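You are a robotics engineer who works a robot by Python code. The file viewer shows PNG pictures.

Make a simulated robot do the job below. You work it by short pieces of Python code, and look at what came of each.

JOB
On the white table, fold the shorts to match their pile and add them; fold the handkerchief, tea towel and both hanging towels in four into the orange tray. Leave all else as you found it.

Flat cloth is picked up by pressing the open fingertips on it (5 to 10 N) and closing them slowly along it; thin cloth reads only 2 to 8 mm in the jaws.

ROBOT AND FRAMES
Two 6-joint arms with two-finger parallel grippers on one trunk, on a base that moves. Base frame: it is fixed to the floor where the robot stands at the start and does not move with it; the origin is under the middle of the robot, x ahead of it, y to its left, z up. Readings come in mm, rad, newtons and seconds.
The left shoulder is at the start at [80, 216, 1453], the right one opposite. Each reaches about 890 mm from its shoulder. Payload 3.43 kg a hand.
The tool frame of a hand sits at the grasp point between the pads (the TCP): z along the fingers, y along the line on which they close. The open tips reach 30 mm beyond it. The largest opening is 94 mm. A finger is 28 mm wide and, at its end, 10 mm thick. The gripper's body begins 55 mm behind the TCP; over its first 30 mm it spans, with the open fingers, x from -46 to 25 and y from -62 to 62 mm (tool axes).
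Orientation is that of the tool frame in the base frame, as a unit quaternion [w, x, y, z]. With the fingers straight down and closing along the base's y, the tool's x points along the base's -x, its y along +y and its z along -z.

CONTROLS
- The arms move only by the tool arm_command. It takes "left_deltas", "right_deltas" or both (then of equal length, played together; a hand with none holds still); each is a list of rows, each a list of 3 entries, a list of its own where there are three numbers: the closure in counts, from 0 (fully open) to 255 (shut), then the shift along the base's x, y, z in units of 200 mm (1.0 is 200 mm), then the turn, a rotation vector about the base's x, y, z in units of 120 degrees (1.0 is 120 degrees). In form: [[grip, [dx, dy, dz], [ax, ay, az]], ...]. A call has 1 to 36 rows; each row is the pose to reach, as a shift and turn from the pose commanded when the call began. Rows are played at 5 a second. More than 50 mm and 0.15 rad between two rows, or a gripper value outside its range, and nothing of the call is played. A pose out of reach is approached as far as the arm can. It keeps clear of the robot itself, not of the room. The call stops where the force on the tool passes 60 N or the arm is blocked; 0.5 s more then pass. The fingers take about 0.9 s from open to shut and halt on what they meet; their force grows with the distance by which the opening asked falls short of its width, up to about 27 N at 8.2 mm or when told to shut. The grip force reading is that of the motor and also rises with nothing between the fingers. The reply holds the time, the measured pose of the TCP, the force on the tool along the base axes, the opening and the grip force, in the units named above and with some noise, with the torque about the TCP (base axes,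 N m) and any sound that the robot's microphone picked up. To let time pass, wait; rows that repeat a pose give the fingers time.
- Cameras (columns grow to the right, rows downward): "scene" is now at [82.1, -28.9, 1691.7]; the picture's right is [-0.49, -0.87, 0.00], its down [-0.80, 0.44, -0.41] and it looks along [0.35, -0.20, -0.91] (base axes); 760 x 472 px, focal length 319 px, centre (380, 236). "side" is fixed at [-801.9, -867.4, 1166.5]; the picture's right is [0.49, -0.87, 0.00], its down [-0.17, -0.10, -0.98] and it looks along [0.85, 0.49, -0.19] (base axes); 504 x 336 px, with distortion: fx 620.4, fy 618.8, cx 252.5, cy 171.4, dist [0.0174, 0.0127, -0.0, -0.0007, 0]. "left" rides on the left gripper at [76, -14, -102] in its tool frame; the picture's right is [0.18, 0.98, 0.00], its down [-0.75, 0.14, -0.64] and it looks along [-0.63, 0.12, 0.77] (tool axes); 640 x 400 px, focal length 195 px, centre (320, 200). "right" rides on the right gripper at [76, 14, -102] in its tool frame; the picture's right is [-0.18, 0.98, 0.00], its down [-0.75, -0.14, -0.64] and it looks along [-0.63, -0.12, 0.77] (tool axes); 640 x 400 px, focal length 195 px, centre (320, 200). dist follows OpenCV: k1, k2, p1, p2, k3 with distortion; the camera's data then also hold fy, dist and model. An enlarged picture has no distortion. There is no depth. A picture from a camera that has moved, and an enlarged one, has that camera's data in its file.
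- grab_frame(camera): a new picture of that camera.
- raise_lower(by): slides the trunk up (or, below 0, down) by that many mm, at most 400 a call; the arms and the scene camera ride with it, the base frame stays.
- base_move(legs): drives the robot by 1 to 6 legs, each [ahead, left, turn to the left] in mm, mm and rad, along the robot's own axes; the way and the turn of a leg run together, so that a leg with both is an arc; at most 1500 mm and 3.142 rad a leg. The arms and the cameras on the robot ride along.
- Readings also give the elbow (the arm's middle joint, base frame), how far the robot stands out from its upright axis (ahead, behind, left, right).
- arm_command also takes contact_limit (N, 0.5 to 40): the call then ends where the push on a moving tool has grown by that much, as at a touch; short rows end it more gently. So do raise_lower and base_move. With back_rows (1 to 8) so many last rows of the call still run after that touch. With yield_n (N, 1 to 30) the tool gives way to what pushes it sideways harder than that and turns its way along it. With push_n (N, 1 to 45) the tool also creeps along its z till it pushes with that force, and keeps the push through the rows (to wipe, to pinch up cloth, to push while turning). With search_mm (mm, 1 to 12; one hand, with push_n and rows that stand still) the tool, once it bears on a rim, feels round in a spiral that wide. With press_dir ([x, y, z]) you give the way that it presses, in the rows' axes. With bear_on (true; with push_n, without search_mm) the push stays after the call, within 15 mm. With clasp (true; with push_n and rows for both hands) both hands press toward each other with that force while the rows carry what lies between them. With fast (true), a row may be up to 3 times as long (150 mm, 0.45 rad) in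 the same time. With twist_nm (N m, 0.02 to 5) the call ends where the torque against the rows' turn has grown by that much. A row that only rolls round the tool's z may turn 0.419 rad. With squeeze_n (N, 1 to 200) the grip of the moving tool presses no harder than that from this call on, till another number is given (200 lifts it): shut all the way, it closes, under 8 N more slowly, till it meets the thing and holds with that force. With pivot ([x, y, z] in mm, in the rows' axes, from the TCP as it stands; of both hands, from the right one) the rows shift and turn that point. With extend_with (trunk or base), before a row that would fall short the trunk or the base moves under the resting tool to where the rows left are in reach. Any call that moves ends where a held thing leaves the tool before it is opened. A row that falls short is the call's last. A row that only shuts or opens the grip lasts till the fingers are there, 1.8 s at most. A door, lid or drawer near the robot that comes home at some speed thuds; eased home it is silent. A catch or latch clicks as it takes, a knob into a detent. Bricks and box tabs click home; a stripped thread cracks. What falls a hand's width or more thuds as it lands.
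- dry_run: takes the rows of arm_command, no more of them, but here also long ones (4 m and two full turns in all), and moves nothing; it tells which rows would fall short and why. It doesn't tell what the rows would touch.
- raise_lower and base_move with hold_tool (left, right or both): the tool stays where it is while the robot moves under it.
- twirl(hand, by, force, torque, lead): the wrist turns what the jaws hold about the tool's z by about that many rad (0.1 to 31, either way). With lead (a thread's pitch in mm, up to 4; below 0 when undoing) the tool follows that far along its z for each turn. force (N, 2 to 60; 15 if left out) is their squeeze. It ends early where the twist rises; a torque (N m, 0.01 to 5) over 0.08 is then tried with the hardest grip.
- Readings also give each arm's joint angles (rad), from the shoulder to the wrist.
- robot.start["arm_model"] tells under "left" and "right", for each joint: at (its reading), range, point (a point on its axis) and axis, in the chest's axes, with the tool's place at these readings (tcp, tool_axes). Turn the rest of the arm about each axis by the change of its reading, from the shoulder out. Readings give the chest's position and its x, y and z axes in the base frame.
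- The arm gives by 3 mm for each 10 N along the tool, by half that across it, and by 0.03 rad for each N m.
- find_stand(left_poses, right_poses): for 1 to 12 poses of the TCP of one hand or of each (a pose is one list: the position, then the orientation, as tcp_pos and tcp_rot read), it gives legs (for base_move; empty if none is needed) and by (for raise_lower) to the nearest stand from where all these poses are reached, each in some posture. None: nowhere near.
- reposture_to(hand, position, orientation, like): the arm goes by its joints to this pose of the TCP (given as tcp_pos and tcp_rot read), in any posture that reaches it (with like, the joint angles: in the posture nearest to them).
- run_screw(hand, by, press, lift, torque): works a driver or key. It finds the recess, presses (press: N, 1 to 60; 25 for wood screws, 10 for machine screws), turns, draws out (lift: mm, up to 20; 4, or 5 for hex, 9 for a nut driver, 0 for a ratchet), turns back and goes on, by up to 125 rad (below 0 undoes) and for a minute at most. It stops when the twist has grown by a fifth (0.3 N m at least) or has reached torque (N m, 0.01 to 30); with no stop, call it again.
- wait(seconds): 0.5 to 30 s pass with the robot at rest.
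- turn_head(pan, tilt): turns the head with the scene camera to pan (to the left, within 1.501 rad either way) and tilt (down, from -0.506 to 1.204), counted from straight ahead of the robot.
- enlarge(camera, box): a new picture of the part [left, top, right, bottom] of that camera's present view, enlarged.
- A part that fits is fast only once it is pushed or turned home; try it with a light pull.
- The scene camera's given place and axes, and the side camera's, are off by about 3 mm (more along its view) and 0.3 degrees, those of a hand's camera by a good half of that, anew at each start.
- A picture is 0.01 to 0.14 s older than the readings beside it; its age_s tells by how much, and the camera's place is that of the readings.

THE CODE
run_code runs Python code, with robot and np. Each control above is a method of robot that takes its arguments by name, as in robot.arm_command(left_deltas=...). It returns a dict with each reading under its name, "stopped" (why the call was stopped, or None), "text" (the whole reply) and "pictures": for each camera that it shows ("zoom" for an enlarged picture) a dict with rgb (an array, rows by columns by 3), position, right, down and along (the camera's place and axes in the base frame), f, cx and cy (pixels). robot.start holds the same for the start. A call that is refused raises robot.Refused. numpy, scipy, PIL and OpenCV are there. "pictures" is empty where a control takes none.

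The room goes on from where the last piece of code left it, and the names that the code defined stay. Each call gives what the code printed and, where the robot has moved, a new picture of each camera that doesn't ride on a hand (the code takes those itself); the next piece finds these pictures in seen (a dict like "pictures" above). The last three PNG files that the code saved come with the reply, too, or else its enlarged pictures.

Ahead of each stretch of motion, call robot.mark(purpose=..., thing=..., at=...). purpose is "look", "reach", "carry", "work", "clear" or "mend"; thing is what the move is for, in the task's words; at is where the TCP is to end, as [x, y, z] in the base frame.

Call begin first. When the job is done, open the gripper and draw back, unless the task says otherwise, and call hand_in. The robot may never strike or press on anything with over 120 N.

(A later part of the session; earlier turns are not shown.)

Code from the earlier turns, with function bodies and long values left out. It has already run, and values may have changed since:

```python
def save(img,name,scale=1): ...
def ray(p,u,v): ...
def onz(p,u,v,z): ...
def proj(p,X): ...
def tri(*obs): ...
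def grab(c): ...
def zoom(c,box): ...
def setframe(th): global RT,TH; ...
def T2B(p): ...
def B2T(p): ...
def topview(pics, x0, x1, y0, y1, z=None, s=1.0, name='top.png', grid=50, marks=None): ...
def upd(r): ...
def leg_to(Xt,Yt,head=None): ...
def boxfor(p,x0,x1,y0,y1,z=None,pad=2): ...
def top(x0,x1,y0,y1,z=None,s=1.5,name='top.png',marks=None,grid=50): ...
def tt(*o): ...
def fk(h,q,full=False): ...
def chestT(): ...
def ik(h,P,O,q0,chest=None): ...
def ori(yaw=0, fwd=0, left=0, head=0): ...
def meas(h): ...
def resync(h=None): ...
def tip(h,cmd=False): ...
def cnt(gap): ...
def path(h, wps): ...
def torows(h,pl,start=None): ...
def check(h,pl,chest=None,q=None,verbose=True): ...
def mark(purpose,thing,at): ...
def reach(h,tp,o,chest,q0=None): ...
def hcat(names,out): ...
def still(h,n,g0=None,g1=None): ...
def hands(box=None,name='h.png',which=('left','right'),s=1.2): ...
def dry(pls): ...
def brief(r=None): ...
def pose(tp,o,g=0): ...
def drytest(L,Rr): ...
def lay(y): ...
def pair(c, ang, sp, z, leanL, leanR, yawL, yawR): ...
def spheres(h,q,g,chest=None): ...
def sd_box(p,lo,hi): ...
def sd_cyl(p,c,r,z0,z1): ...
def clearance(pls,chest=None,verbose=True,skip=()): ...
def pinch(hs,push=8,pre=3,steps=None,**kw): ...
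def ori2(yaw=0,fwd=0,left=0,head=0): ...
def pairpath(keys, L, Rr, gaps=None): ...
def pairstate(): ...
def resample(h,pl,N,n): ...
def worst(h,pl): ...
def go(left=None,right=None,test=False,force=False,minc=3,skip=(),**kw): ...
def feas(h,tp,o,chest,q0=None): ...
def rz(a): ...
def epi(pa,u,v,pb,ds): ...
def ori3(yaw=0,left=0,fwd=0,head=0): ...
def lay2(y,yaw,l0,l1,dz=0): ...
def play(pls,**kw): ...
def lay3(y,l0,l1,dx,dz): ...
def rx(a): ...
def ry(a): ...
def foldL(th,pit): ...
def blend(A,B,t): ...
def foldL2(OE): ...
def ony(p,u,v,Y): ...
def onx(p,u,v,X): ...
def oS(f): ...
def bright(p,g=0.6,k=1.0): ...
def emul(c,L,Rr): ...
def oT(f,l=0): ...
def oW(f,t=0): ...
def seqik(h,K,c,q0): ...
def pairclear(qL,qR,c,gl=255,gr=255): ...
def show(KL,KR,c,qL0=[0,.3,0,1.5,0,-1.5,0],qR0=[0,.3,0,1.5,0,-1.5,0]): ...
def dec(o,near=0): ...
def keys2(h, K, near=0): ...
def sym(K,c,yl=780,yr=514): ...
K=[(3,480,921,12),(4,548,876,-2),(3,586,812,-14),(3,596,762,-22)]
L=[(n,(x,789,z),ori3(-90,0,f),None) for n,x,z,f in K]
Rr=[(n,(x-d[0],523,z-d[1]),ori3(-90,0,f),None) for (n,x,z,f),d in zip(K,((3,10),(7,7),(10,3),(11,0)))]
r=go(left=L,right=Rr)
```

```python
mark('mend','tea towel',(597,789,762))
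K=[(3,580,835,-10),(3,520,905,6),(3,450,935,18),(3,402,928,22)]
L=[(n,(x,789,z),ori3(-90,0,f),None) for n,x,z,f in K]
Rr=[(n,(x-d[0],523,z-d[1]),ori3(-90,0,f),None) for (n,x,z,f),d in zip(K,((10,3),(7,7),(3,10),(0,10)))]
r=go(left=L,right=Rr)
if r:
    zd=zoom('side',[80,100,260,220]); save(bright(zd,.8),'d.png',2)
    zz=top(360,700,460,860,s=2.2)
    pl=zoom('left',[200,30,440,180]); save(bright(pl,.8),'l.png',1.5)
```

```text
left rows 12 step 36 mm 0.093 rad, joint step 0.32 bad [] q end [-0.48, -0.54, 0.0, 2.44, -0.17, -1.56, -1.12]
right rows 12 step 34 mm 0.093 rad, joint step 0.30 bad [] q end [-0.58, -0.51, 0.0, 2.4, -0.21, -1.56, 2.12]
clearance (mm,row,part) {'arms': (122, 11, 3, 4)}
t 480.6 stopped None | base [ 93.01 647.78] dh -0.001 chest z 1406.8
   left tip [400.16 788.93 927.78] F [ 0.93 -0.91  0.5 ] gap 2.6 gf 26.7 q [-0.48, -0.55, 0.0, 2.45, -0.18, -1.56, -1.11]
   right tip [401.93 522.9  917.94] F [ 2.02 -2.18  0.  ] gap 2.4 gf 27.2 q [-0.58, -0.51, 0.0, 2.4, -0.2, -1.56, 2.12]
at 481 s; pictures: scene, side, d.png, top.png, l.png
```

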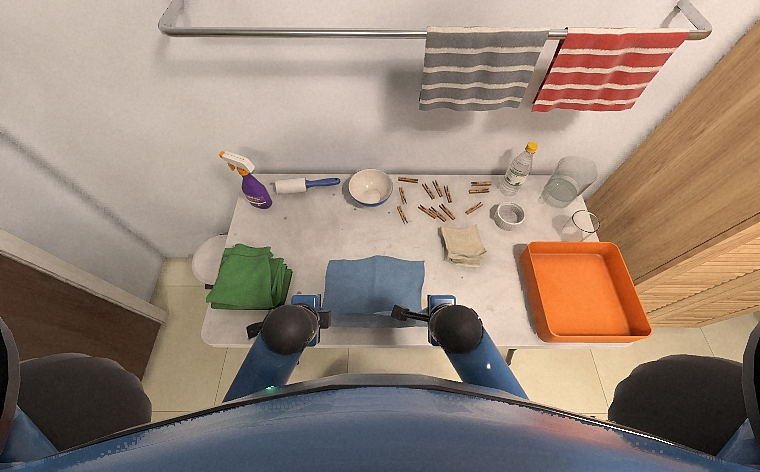

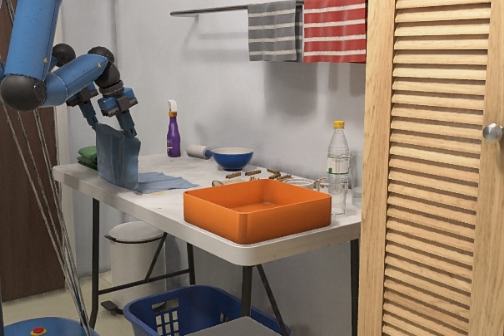

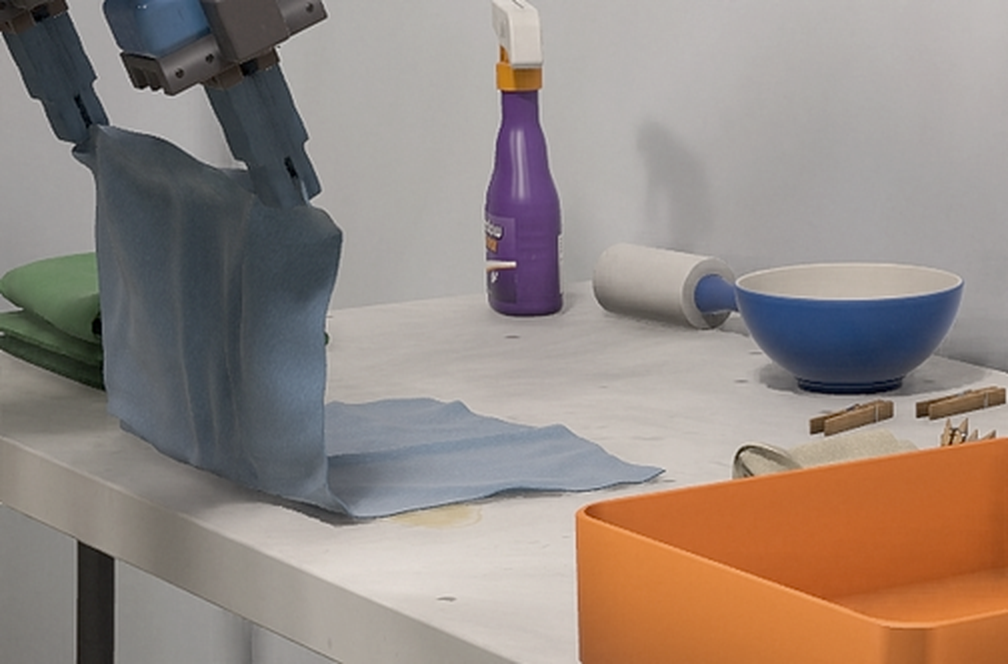

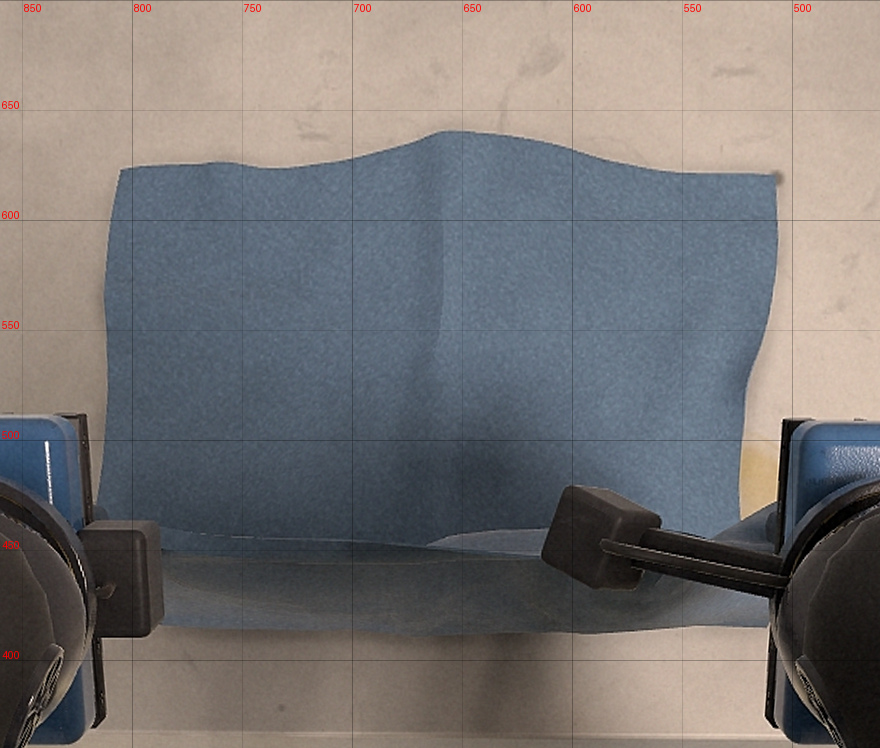

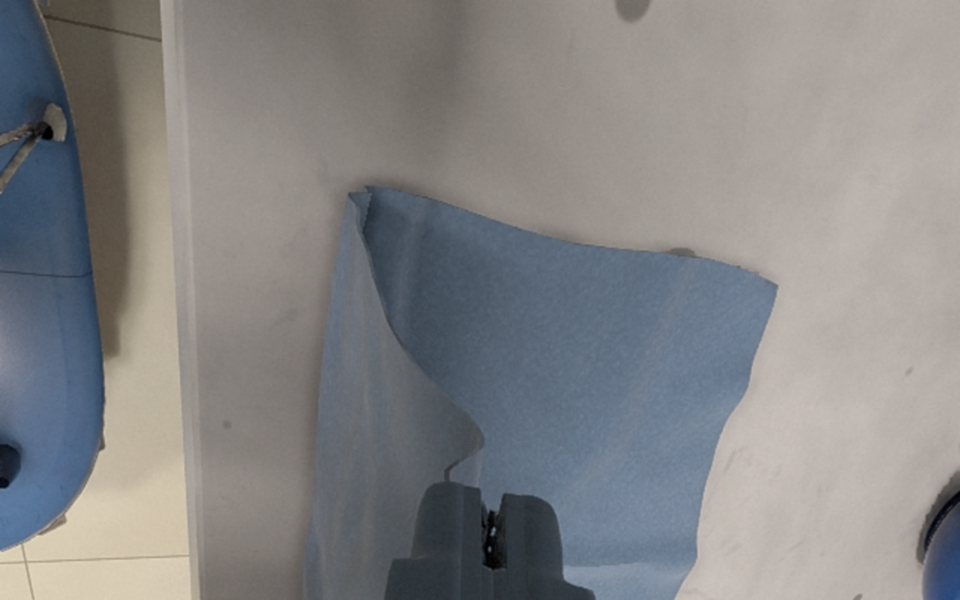

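```python
K=[(3,472,918,14),(4,543,874,-2),(3,584,812,-14),(3,598,762,-22)]
L=[(n,(x,789,z),ori3(-90,0,f),None) for n,x,z,f in K]
Rr=[(n,(x-d[0],522,z-d[1]),ori3(-90,0,f),None) for (n,x,z,f),d in zip(K,((3,9),(6,6),(8,3),(9,0)))]
r=go(left=L,right=Rr)
if r:
    zd=zoom('side',[80,130,240,220]); save(bright(zd,.8),'d.png',2)
    zz=top(360,700,460,860,s=2.2)
    H=hands(box=[150,20,490,232],s=1.2)
```

```text
left rows 13 step 28 mm 0.070 rad, joint step 0.25 bad [] q end [-0.14, 0.6, 0.0, 0.61, 0.05, -1.59, -1.44]
right rows 13 step 27 mm 0.070 rad, joint step 0.22 bad [] q end [-0.18, 0.56, 0.0, 0.68, 0.07, -1.61, 1.74]
clearance (mm,row,part) {'arms': (123, 5, 3, 4)}
t 484.2 stopped None | base [ 93.01 647.78] dh -0.001 chest z 1406.8
   left tip [597.96 789.14 762.68] F [ 0.33 -2.04 -2.  ] gap 2.6 gf 27.1 q [-0.14, 0.59, 0.0, 0.63, 0.06, -1.6, -1.44]
   right tip [589.1  522.01 761.6 ] F [-0.92 -0.39 -1.6 ] gap 2.4 gf 26.9 q [-0.18, 0.55, 0.0, 0.69, 0.07, -1.61, 1.74]
at 484 s; pictures: scene, side, d.png, top.png, h.png
```

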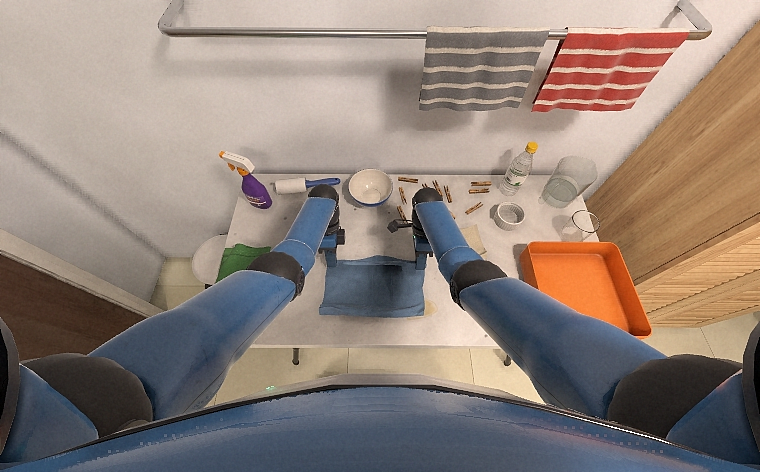

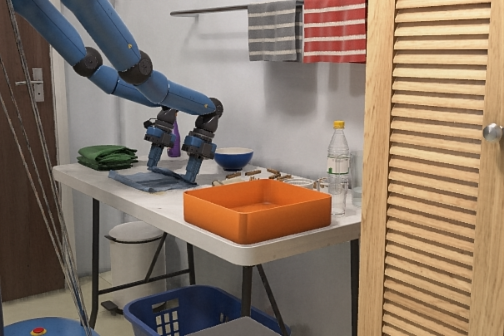

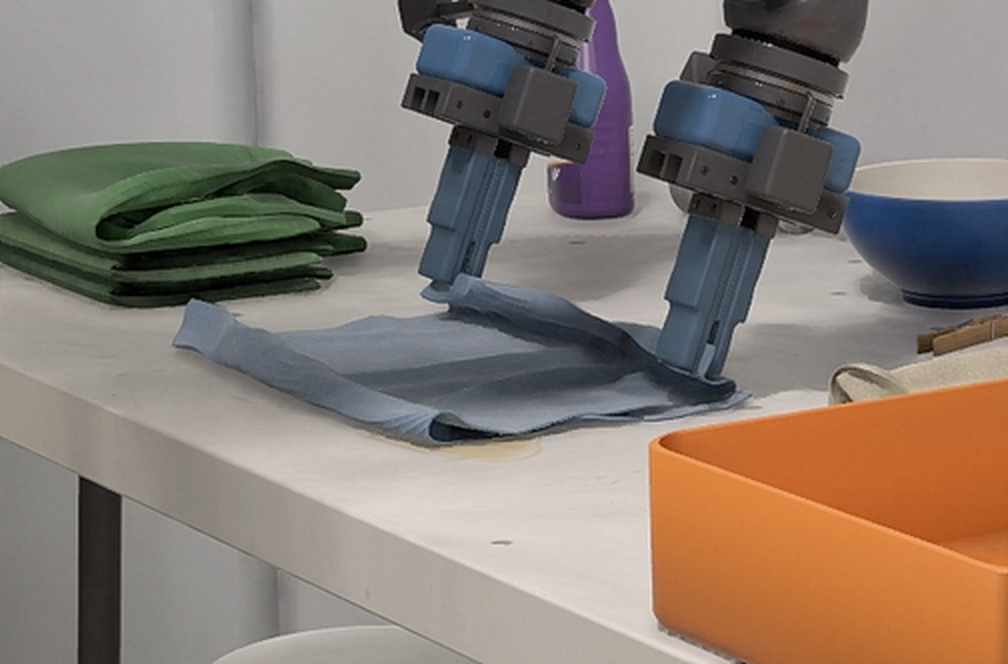

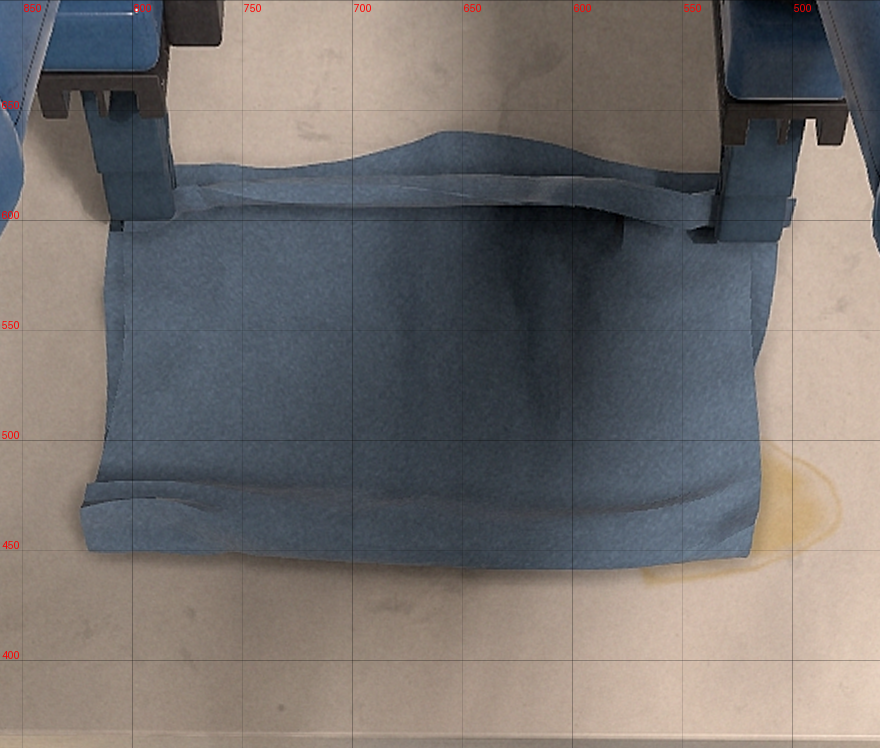

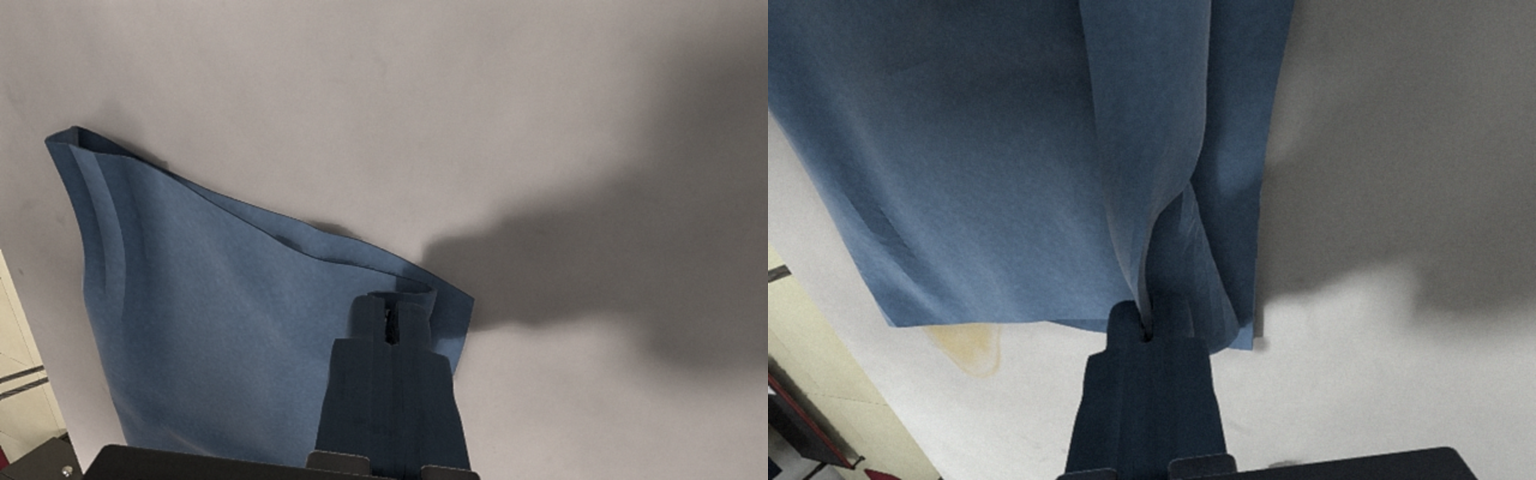

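```python
K=[(3,580,835,-10),(3,520,903,6),(3,450,932,18),(3,402,924,22),(3,462,900,8),(3,520,856,-10),(3,552,803,-24),(2,562,764,-31)]
D=((9,3),(7,7),(3,10),(0,10),(3,9),(5,6),(6,3),(7,0))
L=[(n,(x,789,z),ori3(-90,0,f),None) for n,x,z,f in K]
Rr=[(n,(x-d[0],522,z-d[1]),ori3(-90,0,f),None) for (n,x,z,f),d in zip(K,D)]
mark('mend','tea towel',(562,789,764))
r=go(left=L,right=Rr)
if r:
    zd=zoom('side',[80,130,240,220]); save(bright(zd,.8),'d.png',2)
    zz=top(360,700,460,860,s=2.2)
    H=hands(box=[150,20,490,232],s=1.2)
```

```text
left rows 23 step 35 mm 0.105 rad, joint step 0.39 bad [] q end [-0.14, 0.64, 0.0, 0.48, 0.07, -1.65, -1.44]
right rows 23 step 33 mm 0.105 rad, joint step 0.34 bad [] q end [-0.18, 0.6, 0.0, 0.55, 0.09, -1.68, 1.74]
clearance (mm,row,part) {'arms': (123, 16, 3, 4)}
t 489.6 stopped None | base [ 93.01 647.78] dh -0.001 chest z 1406.8
   left tip [561.81 789.15 763.84] F [ 1.02 -1.63 -2.7 ] gap 2.6 gf 27.3 q [-0.14, 0.62, 0.0, 0.51, 0.07, -1.66, -1.44]
   right tip [554.65 521.99 764.58] F [-1.68 -0.39 -1.4 ] gap 2.4 gf 27.0 q [-0.18, 0.6, 0.0, 0.55, 0.09, -1.69, 1.74]
at 490 s; pictures: scene, side, d.png, top.png, h.png
```

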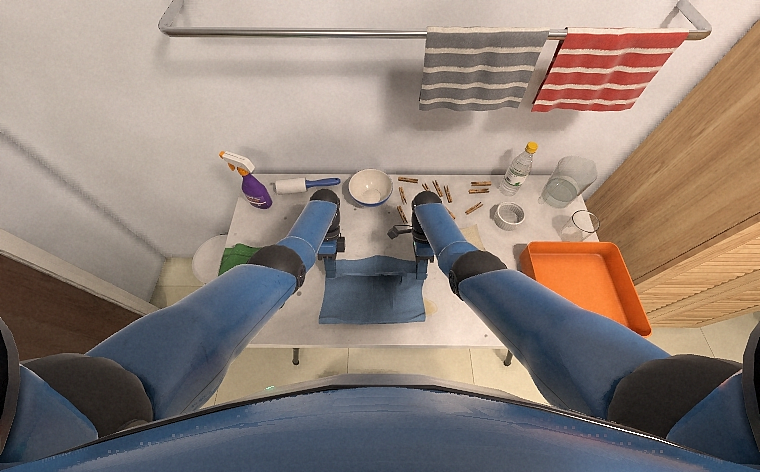

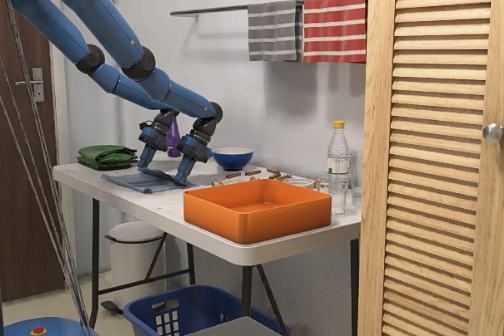

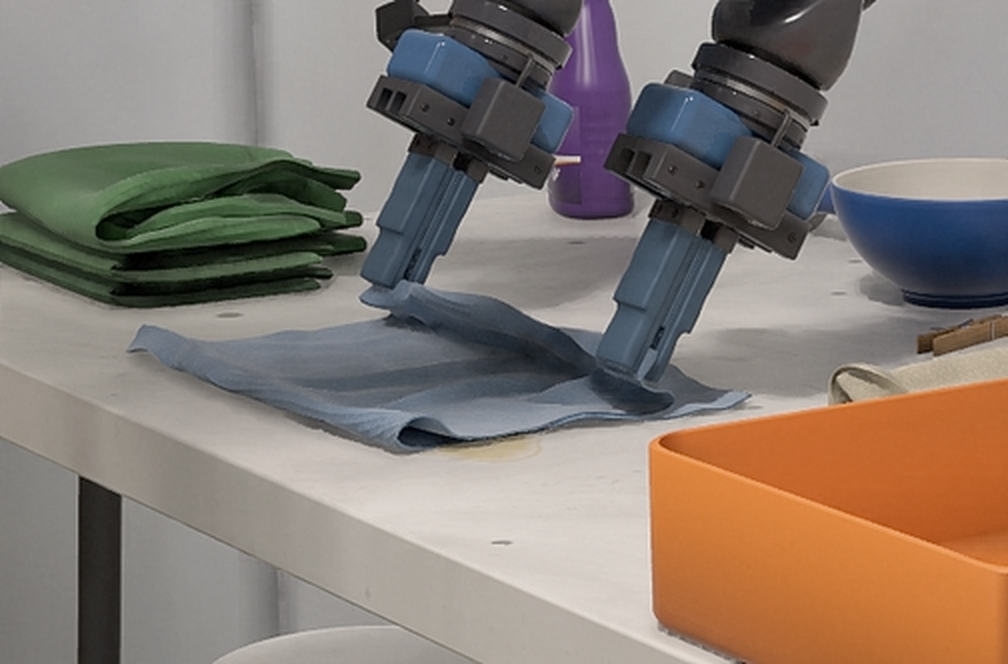

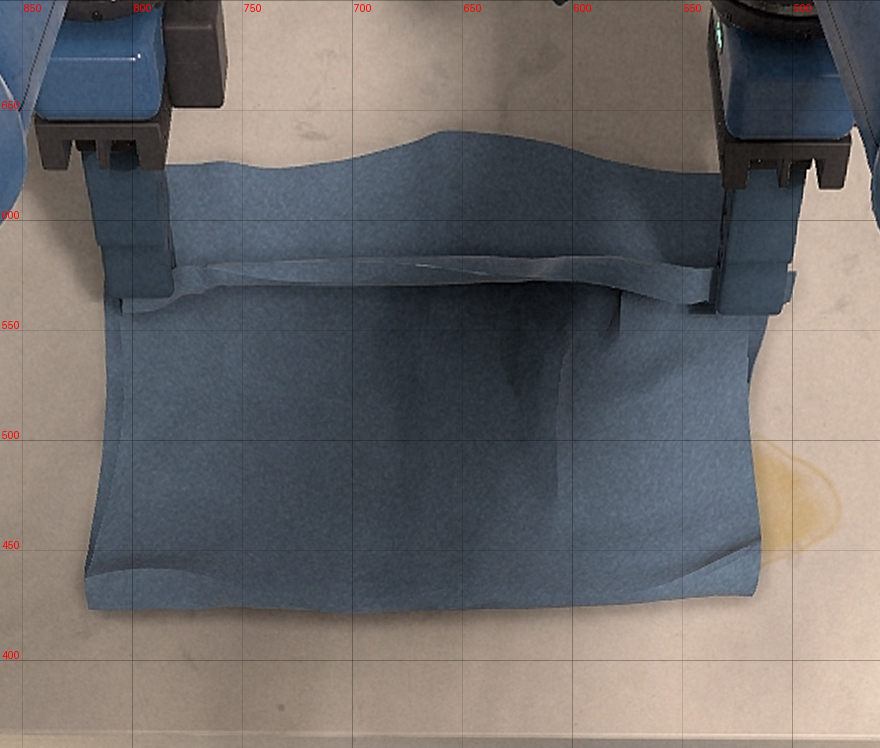

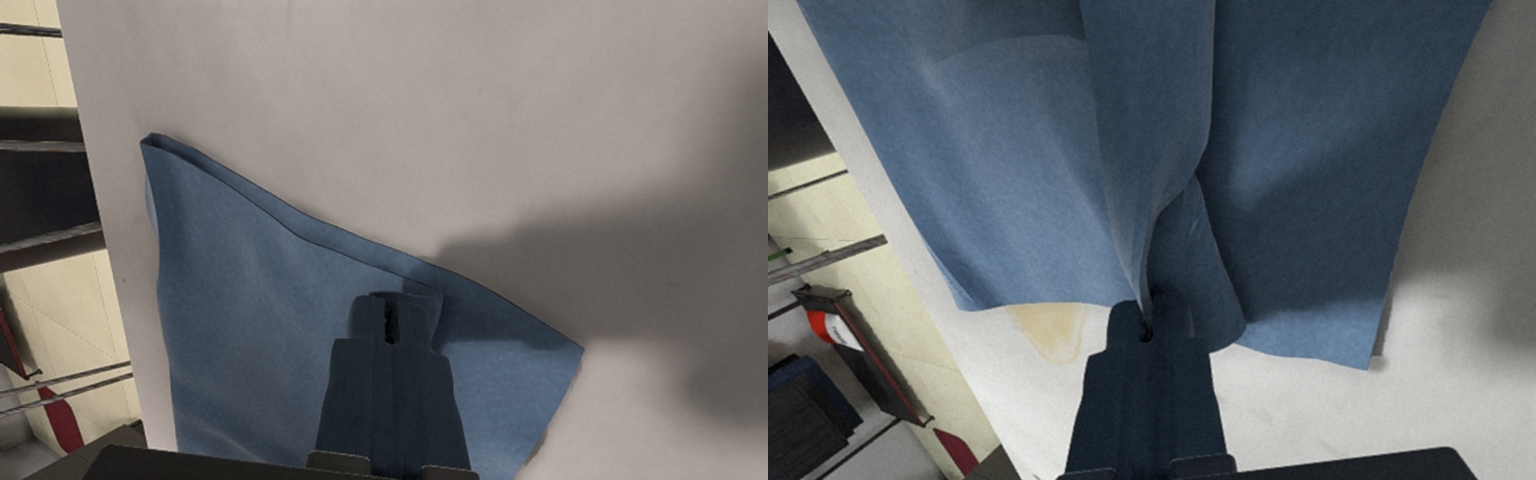

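```python
K=[(2,566,764,-26,16),(3,592,756,-8,18),(3,628,755,0,18),(3,650,800,6,24)]
L=[(n,(x,789,z),ori3(-90,0,f),g) for n,x,z,f,g in K]
Rr=[(n,(x-5,522,z),ori3(-90,0,f),g) for n,x,z,f,g in K]
mark('clear','tea towel',(650,789,800))
r=go(left=L,right=Rr)
if r:
    zd=zoom('side',[80,130,240,220]); save(bright(zd,.8),'d.png',2)
    zz=top(360,700,460,860,s=2.2)
    H=hands(box=[150,0,490,212],s=1.2)
```

```text
left rows 11 step 22 mm 0.105 rad, joint step 0.17 bad [] q end [-0.16, 0.29, 0.0, 1.28, -0.02, -1.47, -1.41]
right rows 11 step 22 mm 0.105 rad, joint step 0.16 bad [] q end [-0.2, 0.29, 0.0, 1.28, -0.02, -1.47, 1.77]
clearance (mm,row,part) {'arms': (124, 1, 3, 4)}
t 492.7 stopped None | base [ 93.01 647.78] dh -0.001 chest z 1406.8
   left tip [650.36 788.47 799.66] F [-0.21  0.24 -1.6 ] gap 24.7 gf 0.1 q [-0.16, 0.29, 0.0, 1.28, -0.02, -1.47, -1.41]
   right tip [645.14 522.32 799.24] F [ 1.08  0.03 -0.4 ] gap 23.5 gf 0.0 q [-0.2, 0.29, 0.0, 1.28, -0.02, -1.48, 1.77]
at 493 s; pictures: scene, side, d.png, top.png, h.png
```

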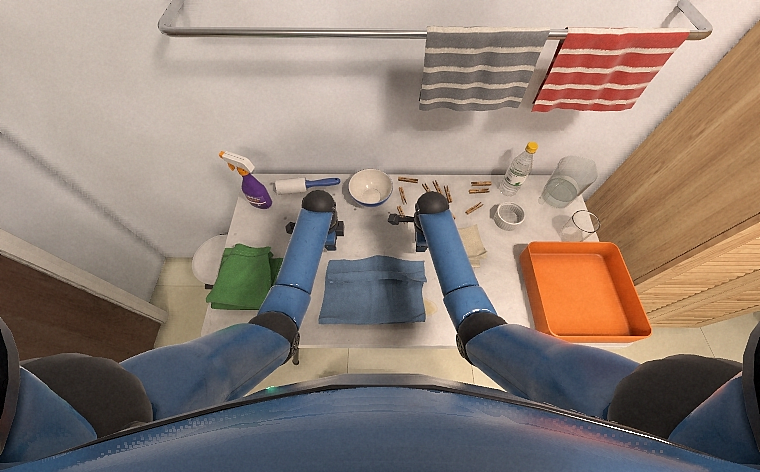

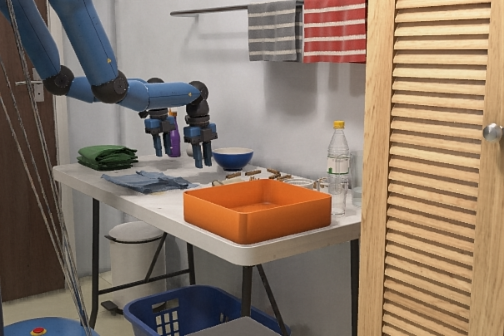

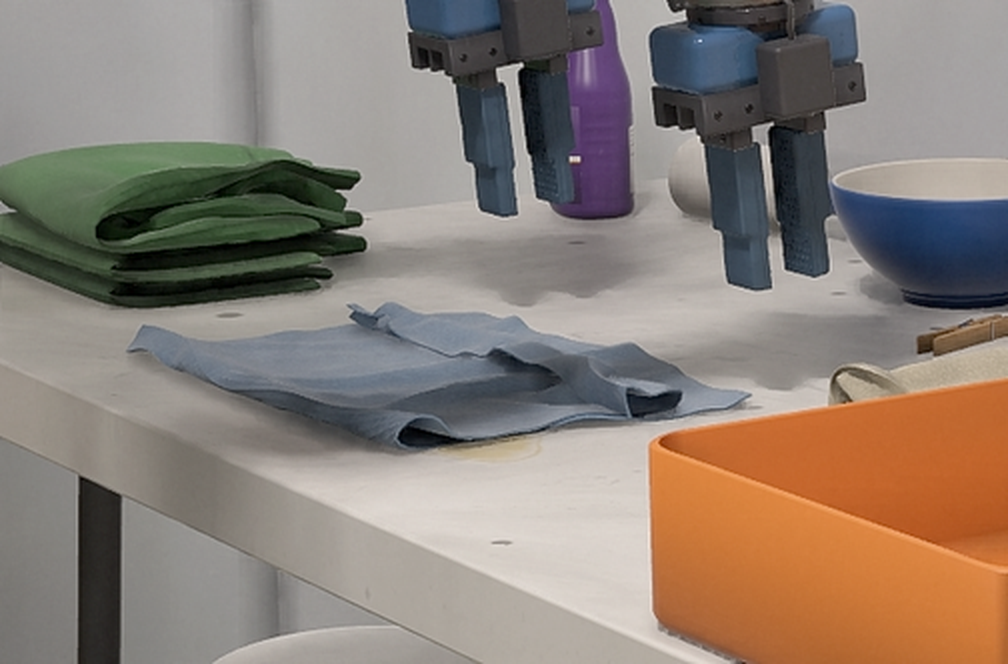

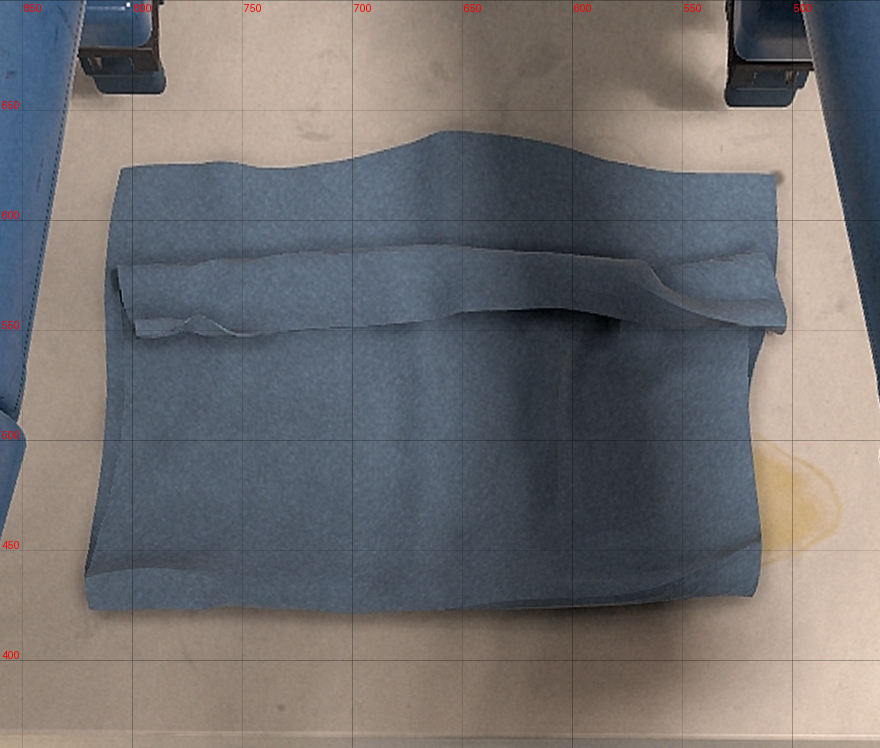

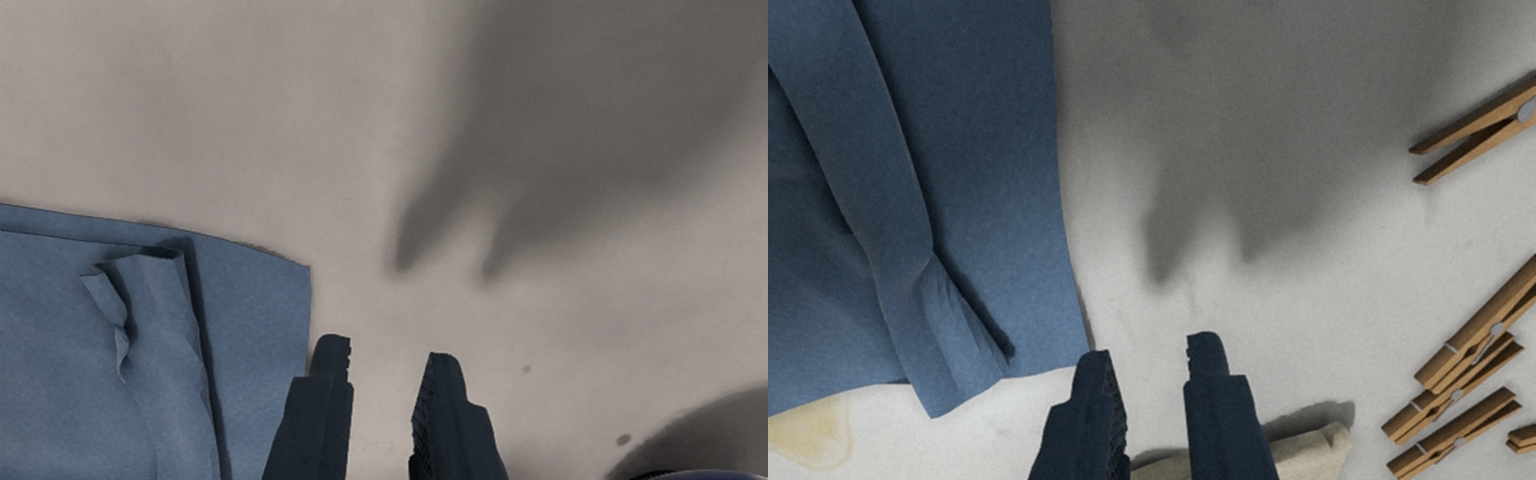

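```python
K=[(4,560,790,0,16),(3,519,762,0,14),(1,520,748.5,0,14),(6,610,747,0,14),(2,640,748,0,14),(3,655,800,4,24)]
L=[(n,(x,768,z),ori3(-90,0,f),g) for n,x,z,f,g in K]
Rr=[(n,(x,548,z),ori3(-90,0,f),g) for n,x,z,f,g in K]
mark('mend','tea towel',(640,768,748))
r=go(left=L,right=Rr)
if r:
    zd=zoom('side',[80,130,240,220]); save(bright(zd,.8),'d.png',2)
    zz=top(360,700,460,860,s=2.2)
    H=hands(box=[150,0,490,212],s=1.2)
```

```text
left rows 19 step 27 mm 0.026 rad, joint step 0.12 bad [] q end [-0.2, 0.34, 0.0, 1.21, -0.01, -1.48, -1.37]
right rows 19 step 26 mm 0.025 rad, joint step 0.12 bad [] q end [-0.25, 0.36, 0.0, 1.18, -0.02, -1.47, 1.82]
clearance (mm,row,part) {'arms': (79, 3, 3, 4)}
t 497.0 stopped None | base [ 93.01 647.78] dh -0.001 chest z 1406.7
   left tip [654.64 768.31 800.37] F [ 0.17  1.38 -2.1 ] gap 23.8 gf 0.0 q [-0.19, 0.34, 0.0, 1.21, -0.01, -1.49, -1.37]
   right tip [654.13 547.17 800.07] F [ 0.89 -0.05 -2.  ] gap 23.5 gf 0.1 q [-0.25, 0.36, 0.0, 1.18, -0.02, -1.48, 1.82]
at 497 s; pictures: scene, side, d.png, top.png, h.png
```

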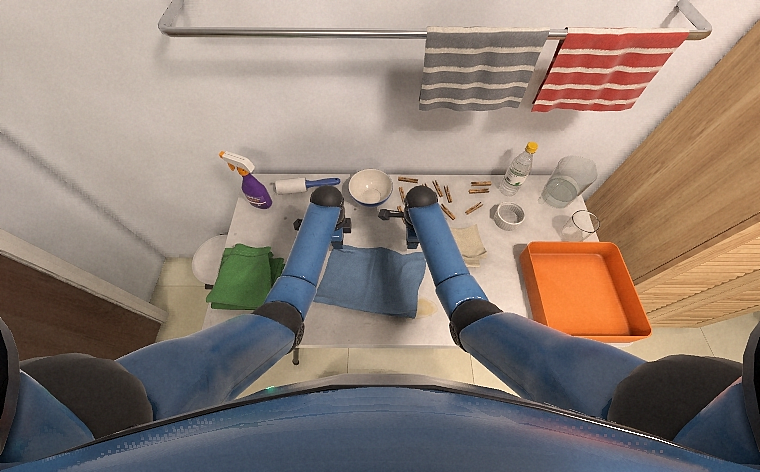

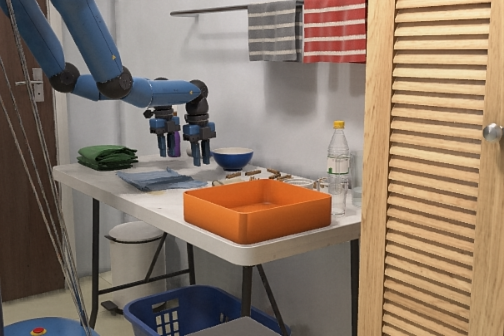

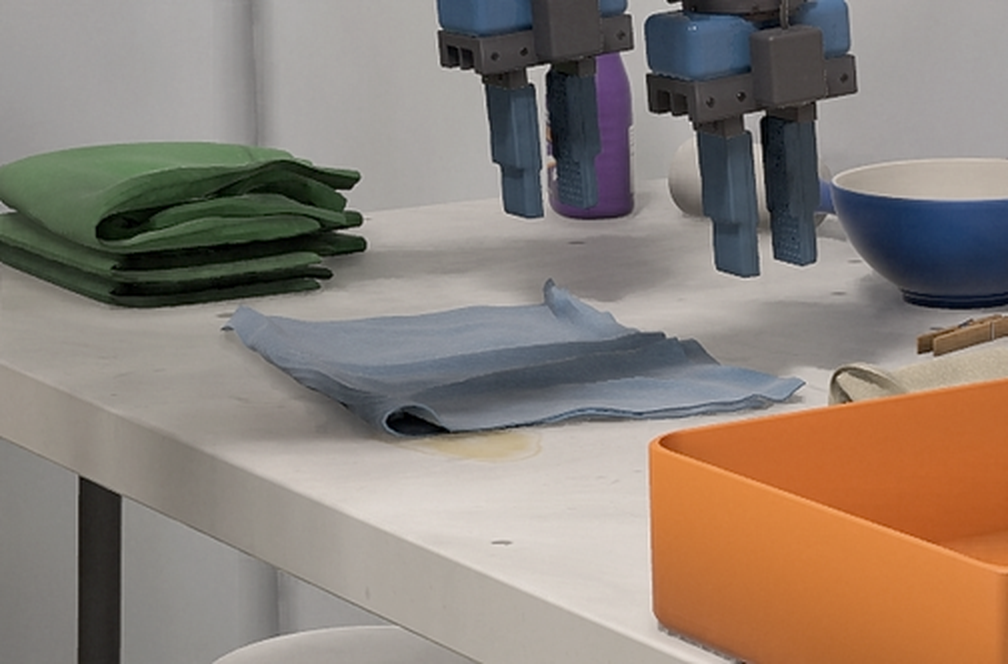

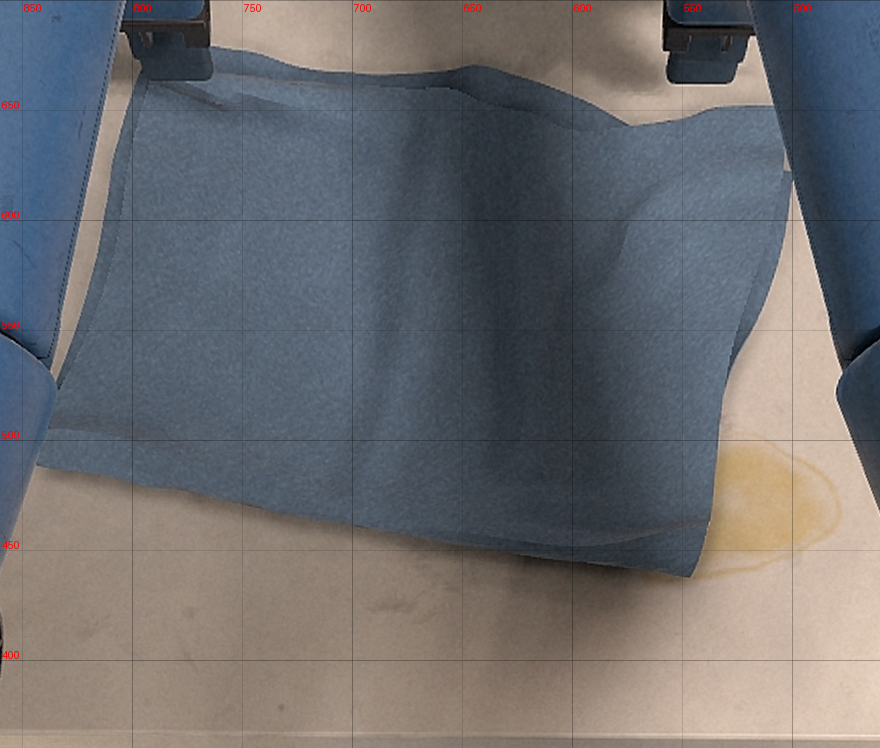

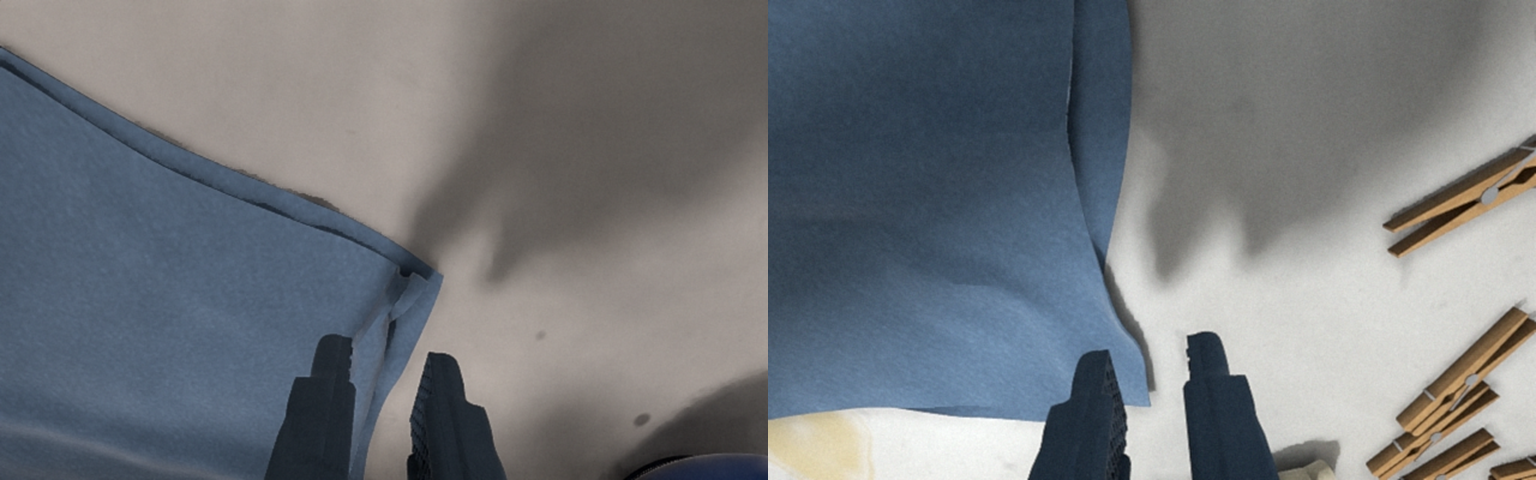

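```python
zz=top(560,800,260,490,z=745,s=3.8)
zr=zoom('right',[330,190,640,384]); save(bright(zr,.9),'r.png',1.6)
zd=zoom('side',[200,160,290,200]); save(bright(zd,.9),'d.png',2)
```

```text
at 497 s; pictures: top.png, r.png, d.png
```

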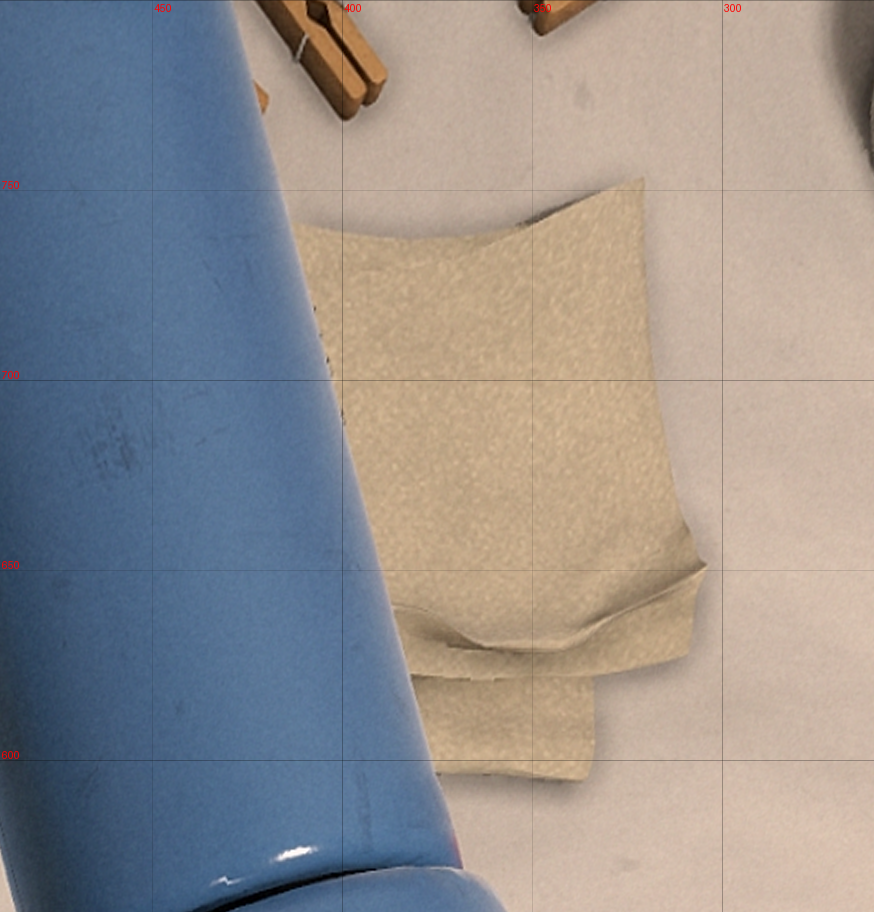

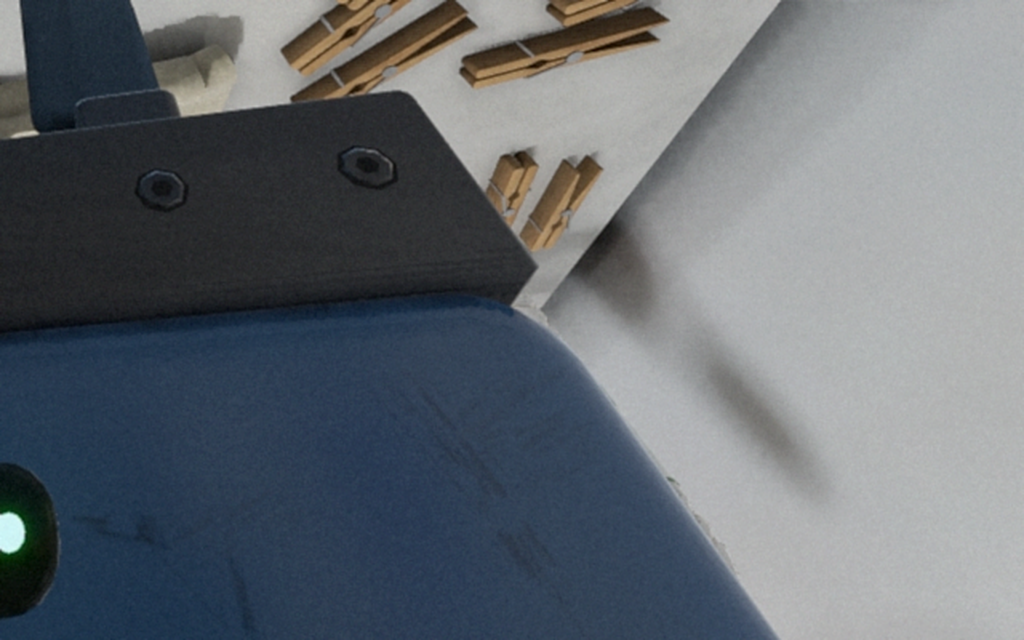

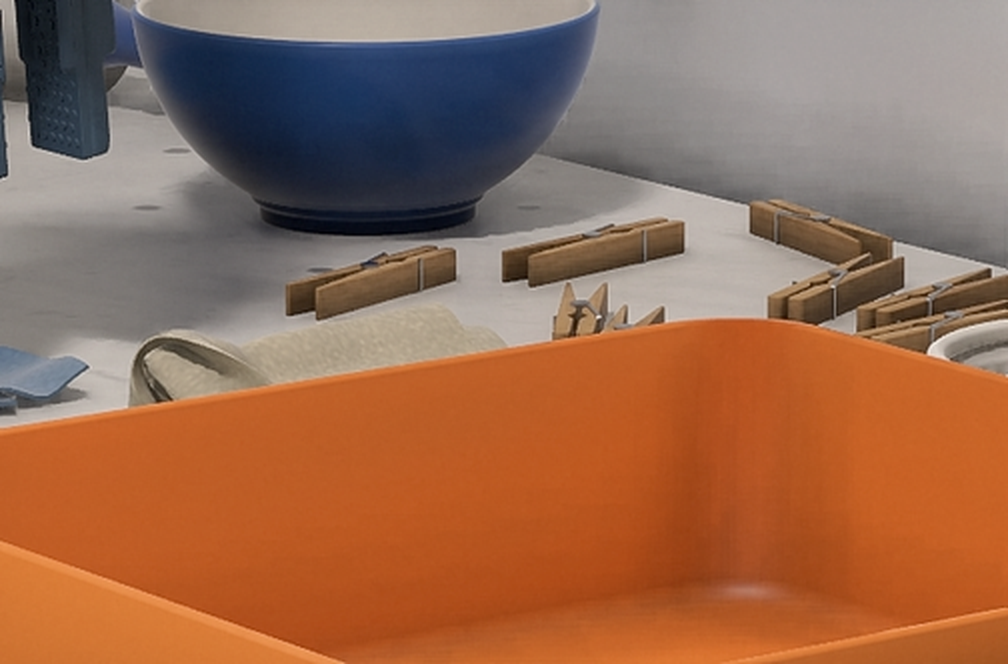

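```python
zz=top(340,680,-90,250,z=744,s=2.6)
K=[(8,(690,322,790),(9,3,0),40),(2,(690,322,745),(9,3,0),40),(5,(680,375,880),(6,8,0),0),(5,(640,340,1010),(3,16,-6),0),(4,(560,230,1075),(0,18,-16),0),(6,(450,20,1070),(0,12,-24),0),(3,(445,0,985),(0,4,-18),0),(3,(445,70,960),(0,0,-16),0),(3,(445,130,915),(0,0,-14),0),(3,(445,195,870),(0,0,-6),0),(3,(445,150,850),(0,0,8),0),(3,(445,105,800),(0,0,20),0),(2,(445,88,765),(0,0,28),0)]
go(right=keys2('right',K,-90),test=True)
```

```text
right rows 129 step 20 mm 0.144 rad, joint step 0.30 bad [(55, 1, np.float64(0.04)), (56, 2, np.float64(0.05)), (57, 2, np.float64(0.07)), (58, 2, np.float64(0.07)), (59, 2, np.float64(0.08)), (60, 2, np.float64(0.08)), (61, 2, np.float64(0.07)), (62, 2, np.float64(0.06)), (63, 2, np.float64(0.06)), (64, 2, np.float64(0.05)), (65, 1, np.float64(0.04)), (66, 1, np.float64(0.03))] q end [1.03, 0.75, 0.0, 0.29, 0.24, -1.47, -1.11]
clearance (mm,row,part) {'arms': (98, 0, 3, 4)}
DRY: right hand would fall short: row 16, 17, 18, 19 (row 16: joint 5 at its end (1 is at the shoulder); short by 10.0 mm and 0.017 rad; another posture of the arm reaches the last pose; with extend_with the robot looks for a place from which the rows are in reach)
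at 497 s; pictures: scene, side, top.png
```

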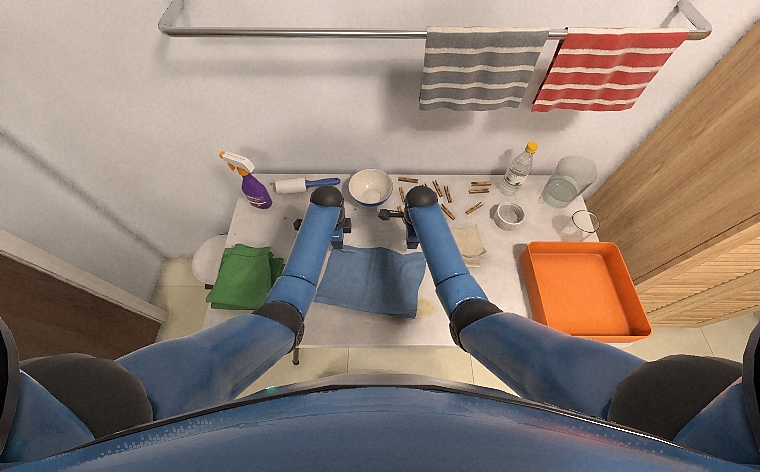

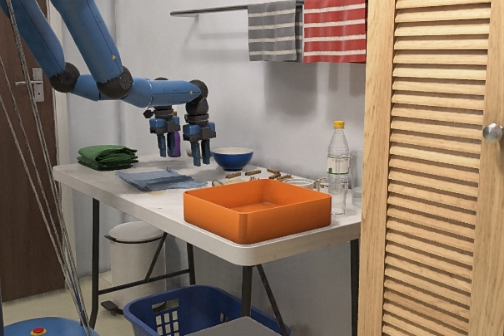

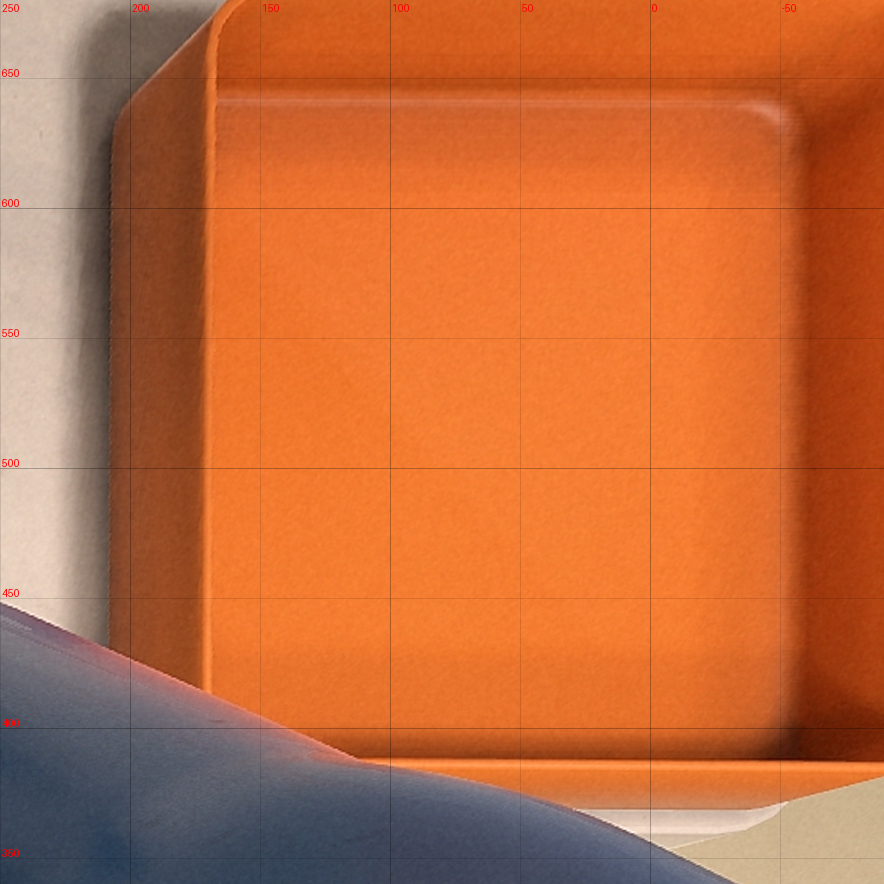

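```python
mark('reach','handkerchief',(690,322,745))
r=go(right=keys2('right',[(7,(672,420,815),(-38,4,0),34),(6,(690,321,782),(9,3,0),40)],-90))
if r:
    H=hands(box=[170,20,510,232],which=('right',),s=1.8)
```

```text
right rows 13 step 20 mm 0.139 rad, joint step 0.17 bad [] q end [0.21, 0.51, 0.0, 0.88, 0.01, -1.34, -0.37]
clearance (mm,row,part) {'arms': (100, 0, 3, 4)}
t 500.0 stopped None | base [ 93.01 647.78] dh -0.001 chest z 1406.7
   left tip [654.86 768.1  799.66] F [ 0.59  1.67 -1.3 ] gap 23.8 gf 0.1 q [-0.19, 0.34, 0.0, 1.21, -0.01, -1.48, -1.37]
   right tip [690.82 321.6  781.64] F [-0.09  0.72 -2.5 ] gap 39.1 gf 0.1 q [0.21, 0.52, 0.0, 0.88, 0.01, -1.34, -0.37]
at 500 s; pictures: scene, side, h.png
```

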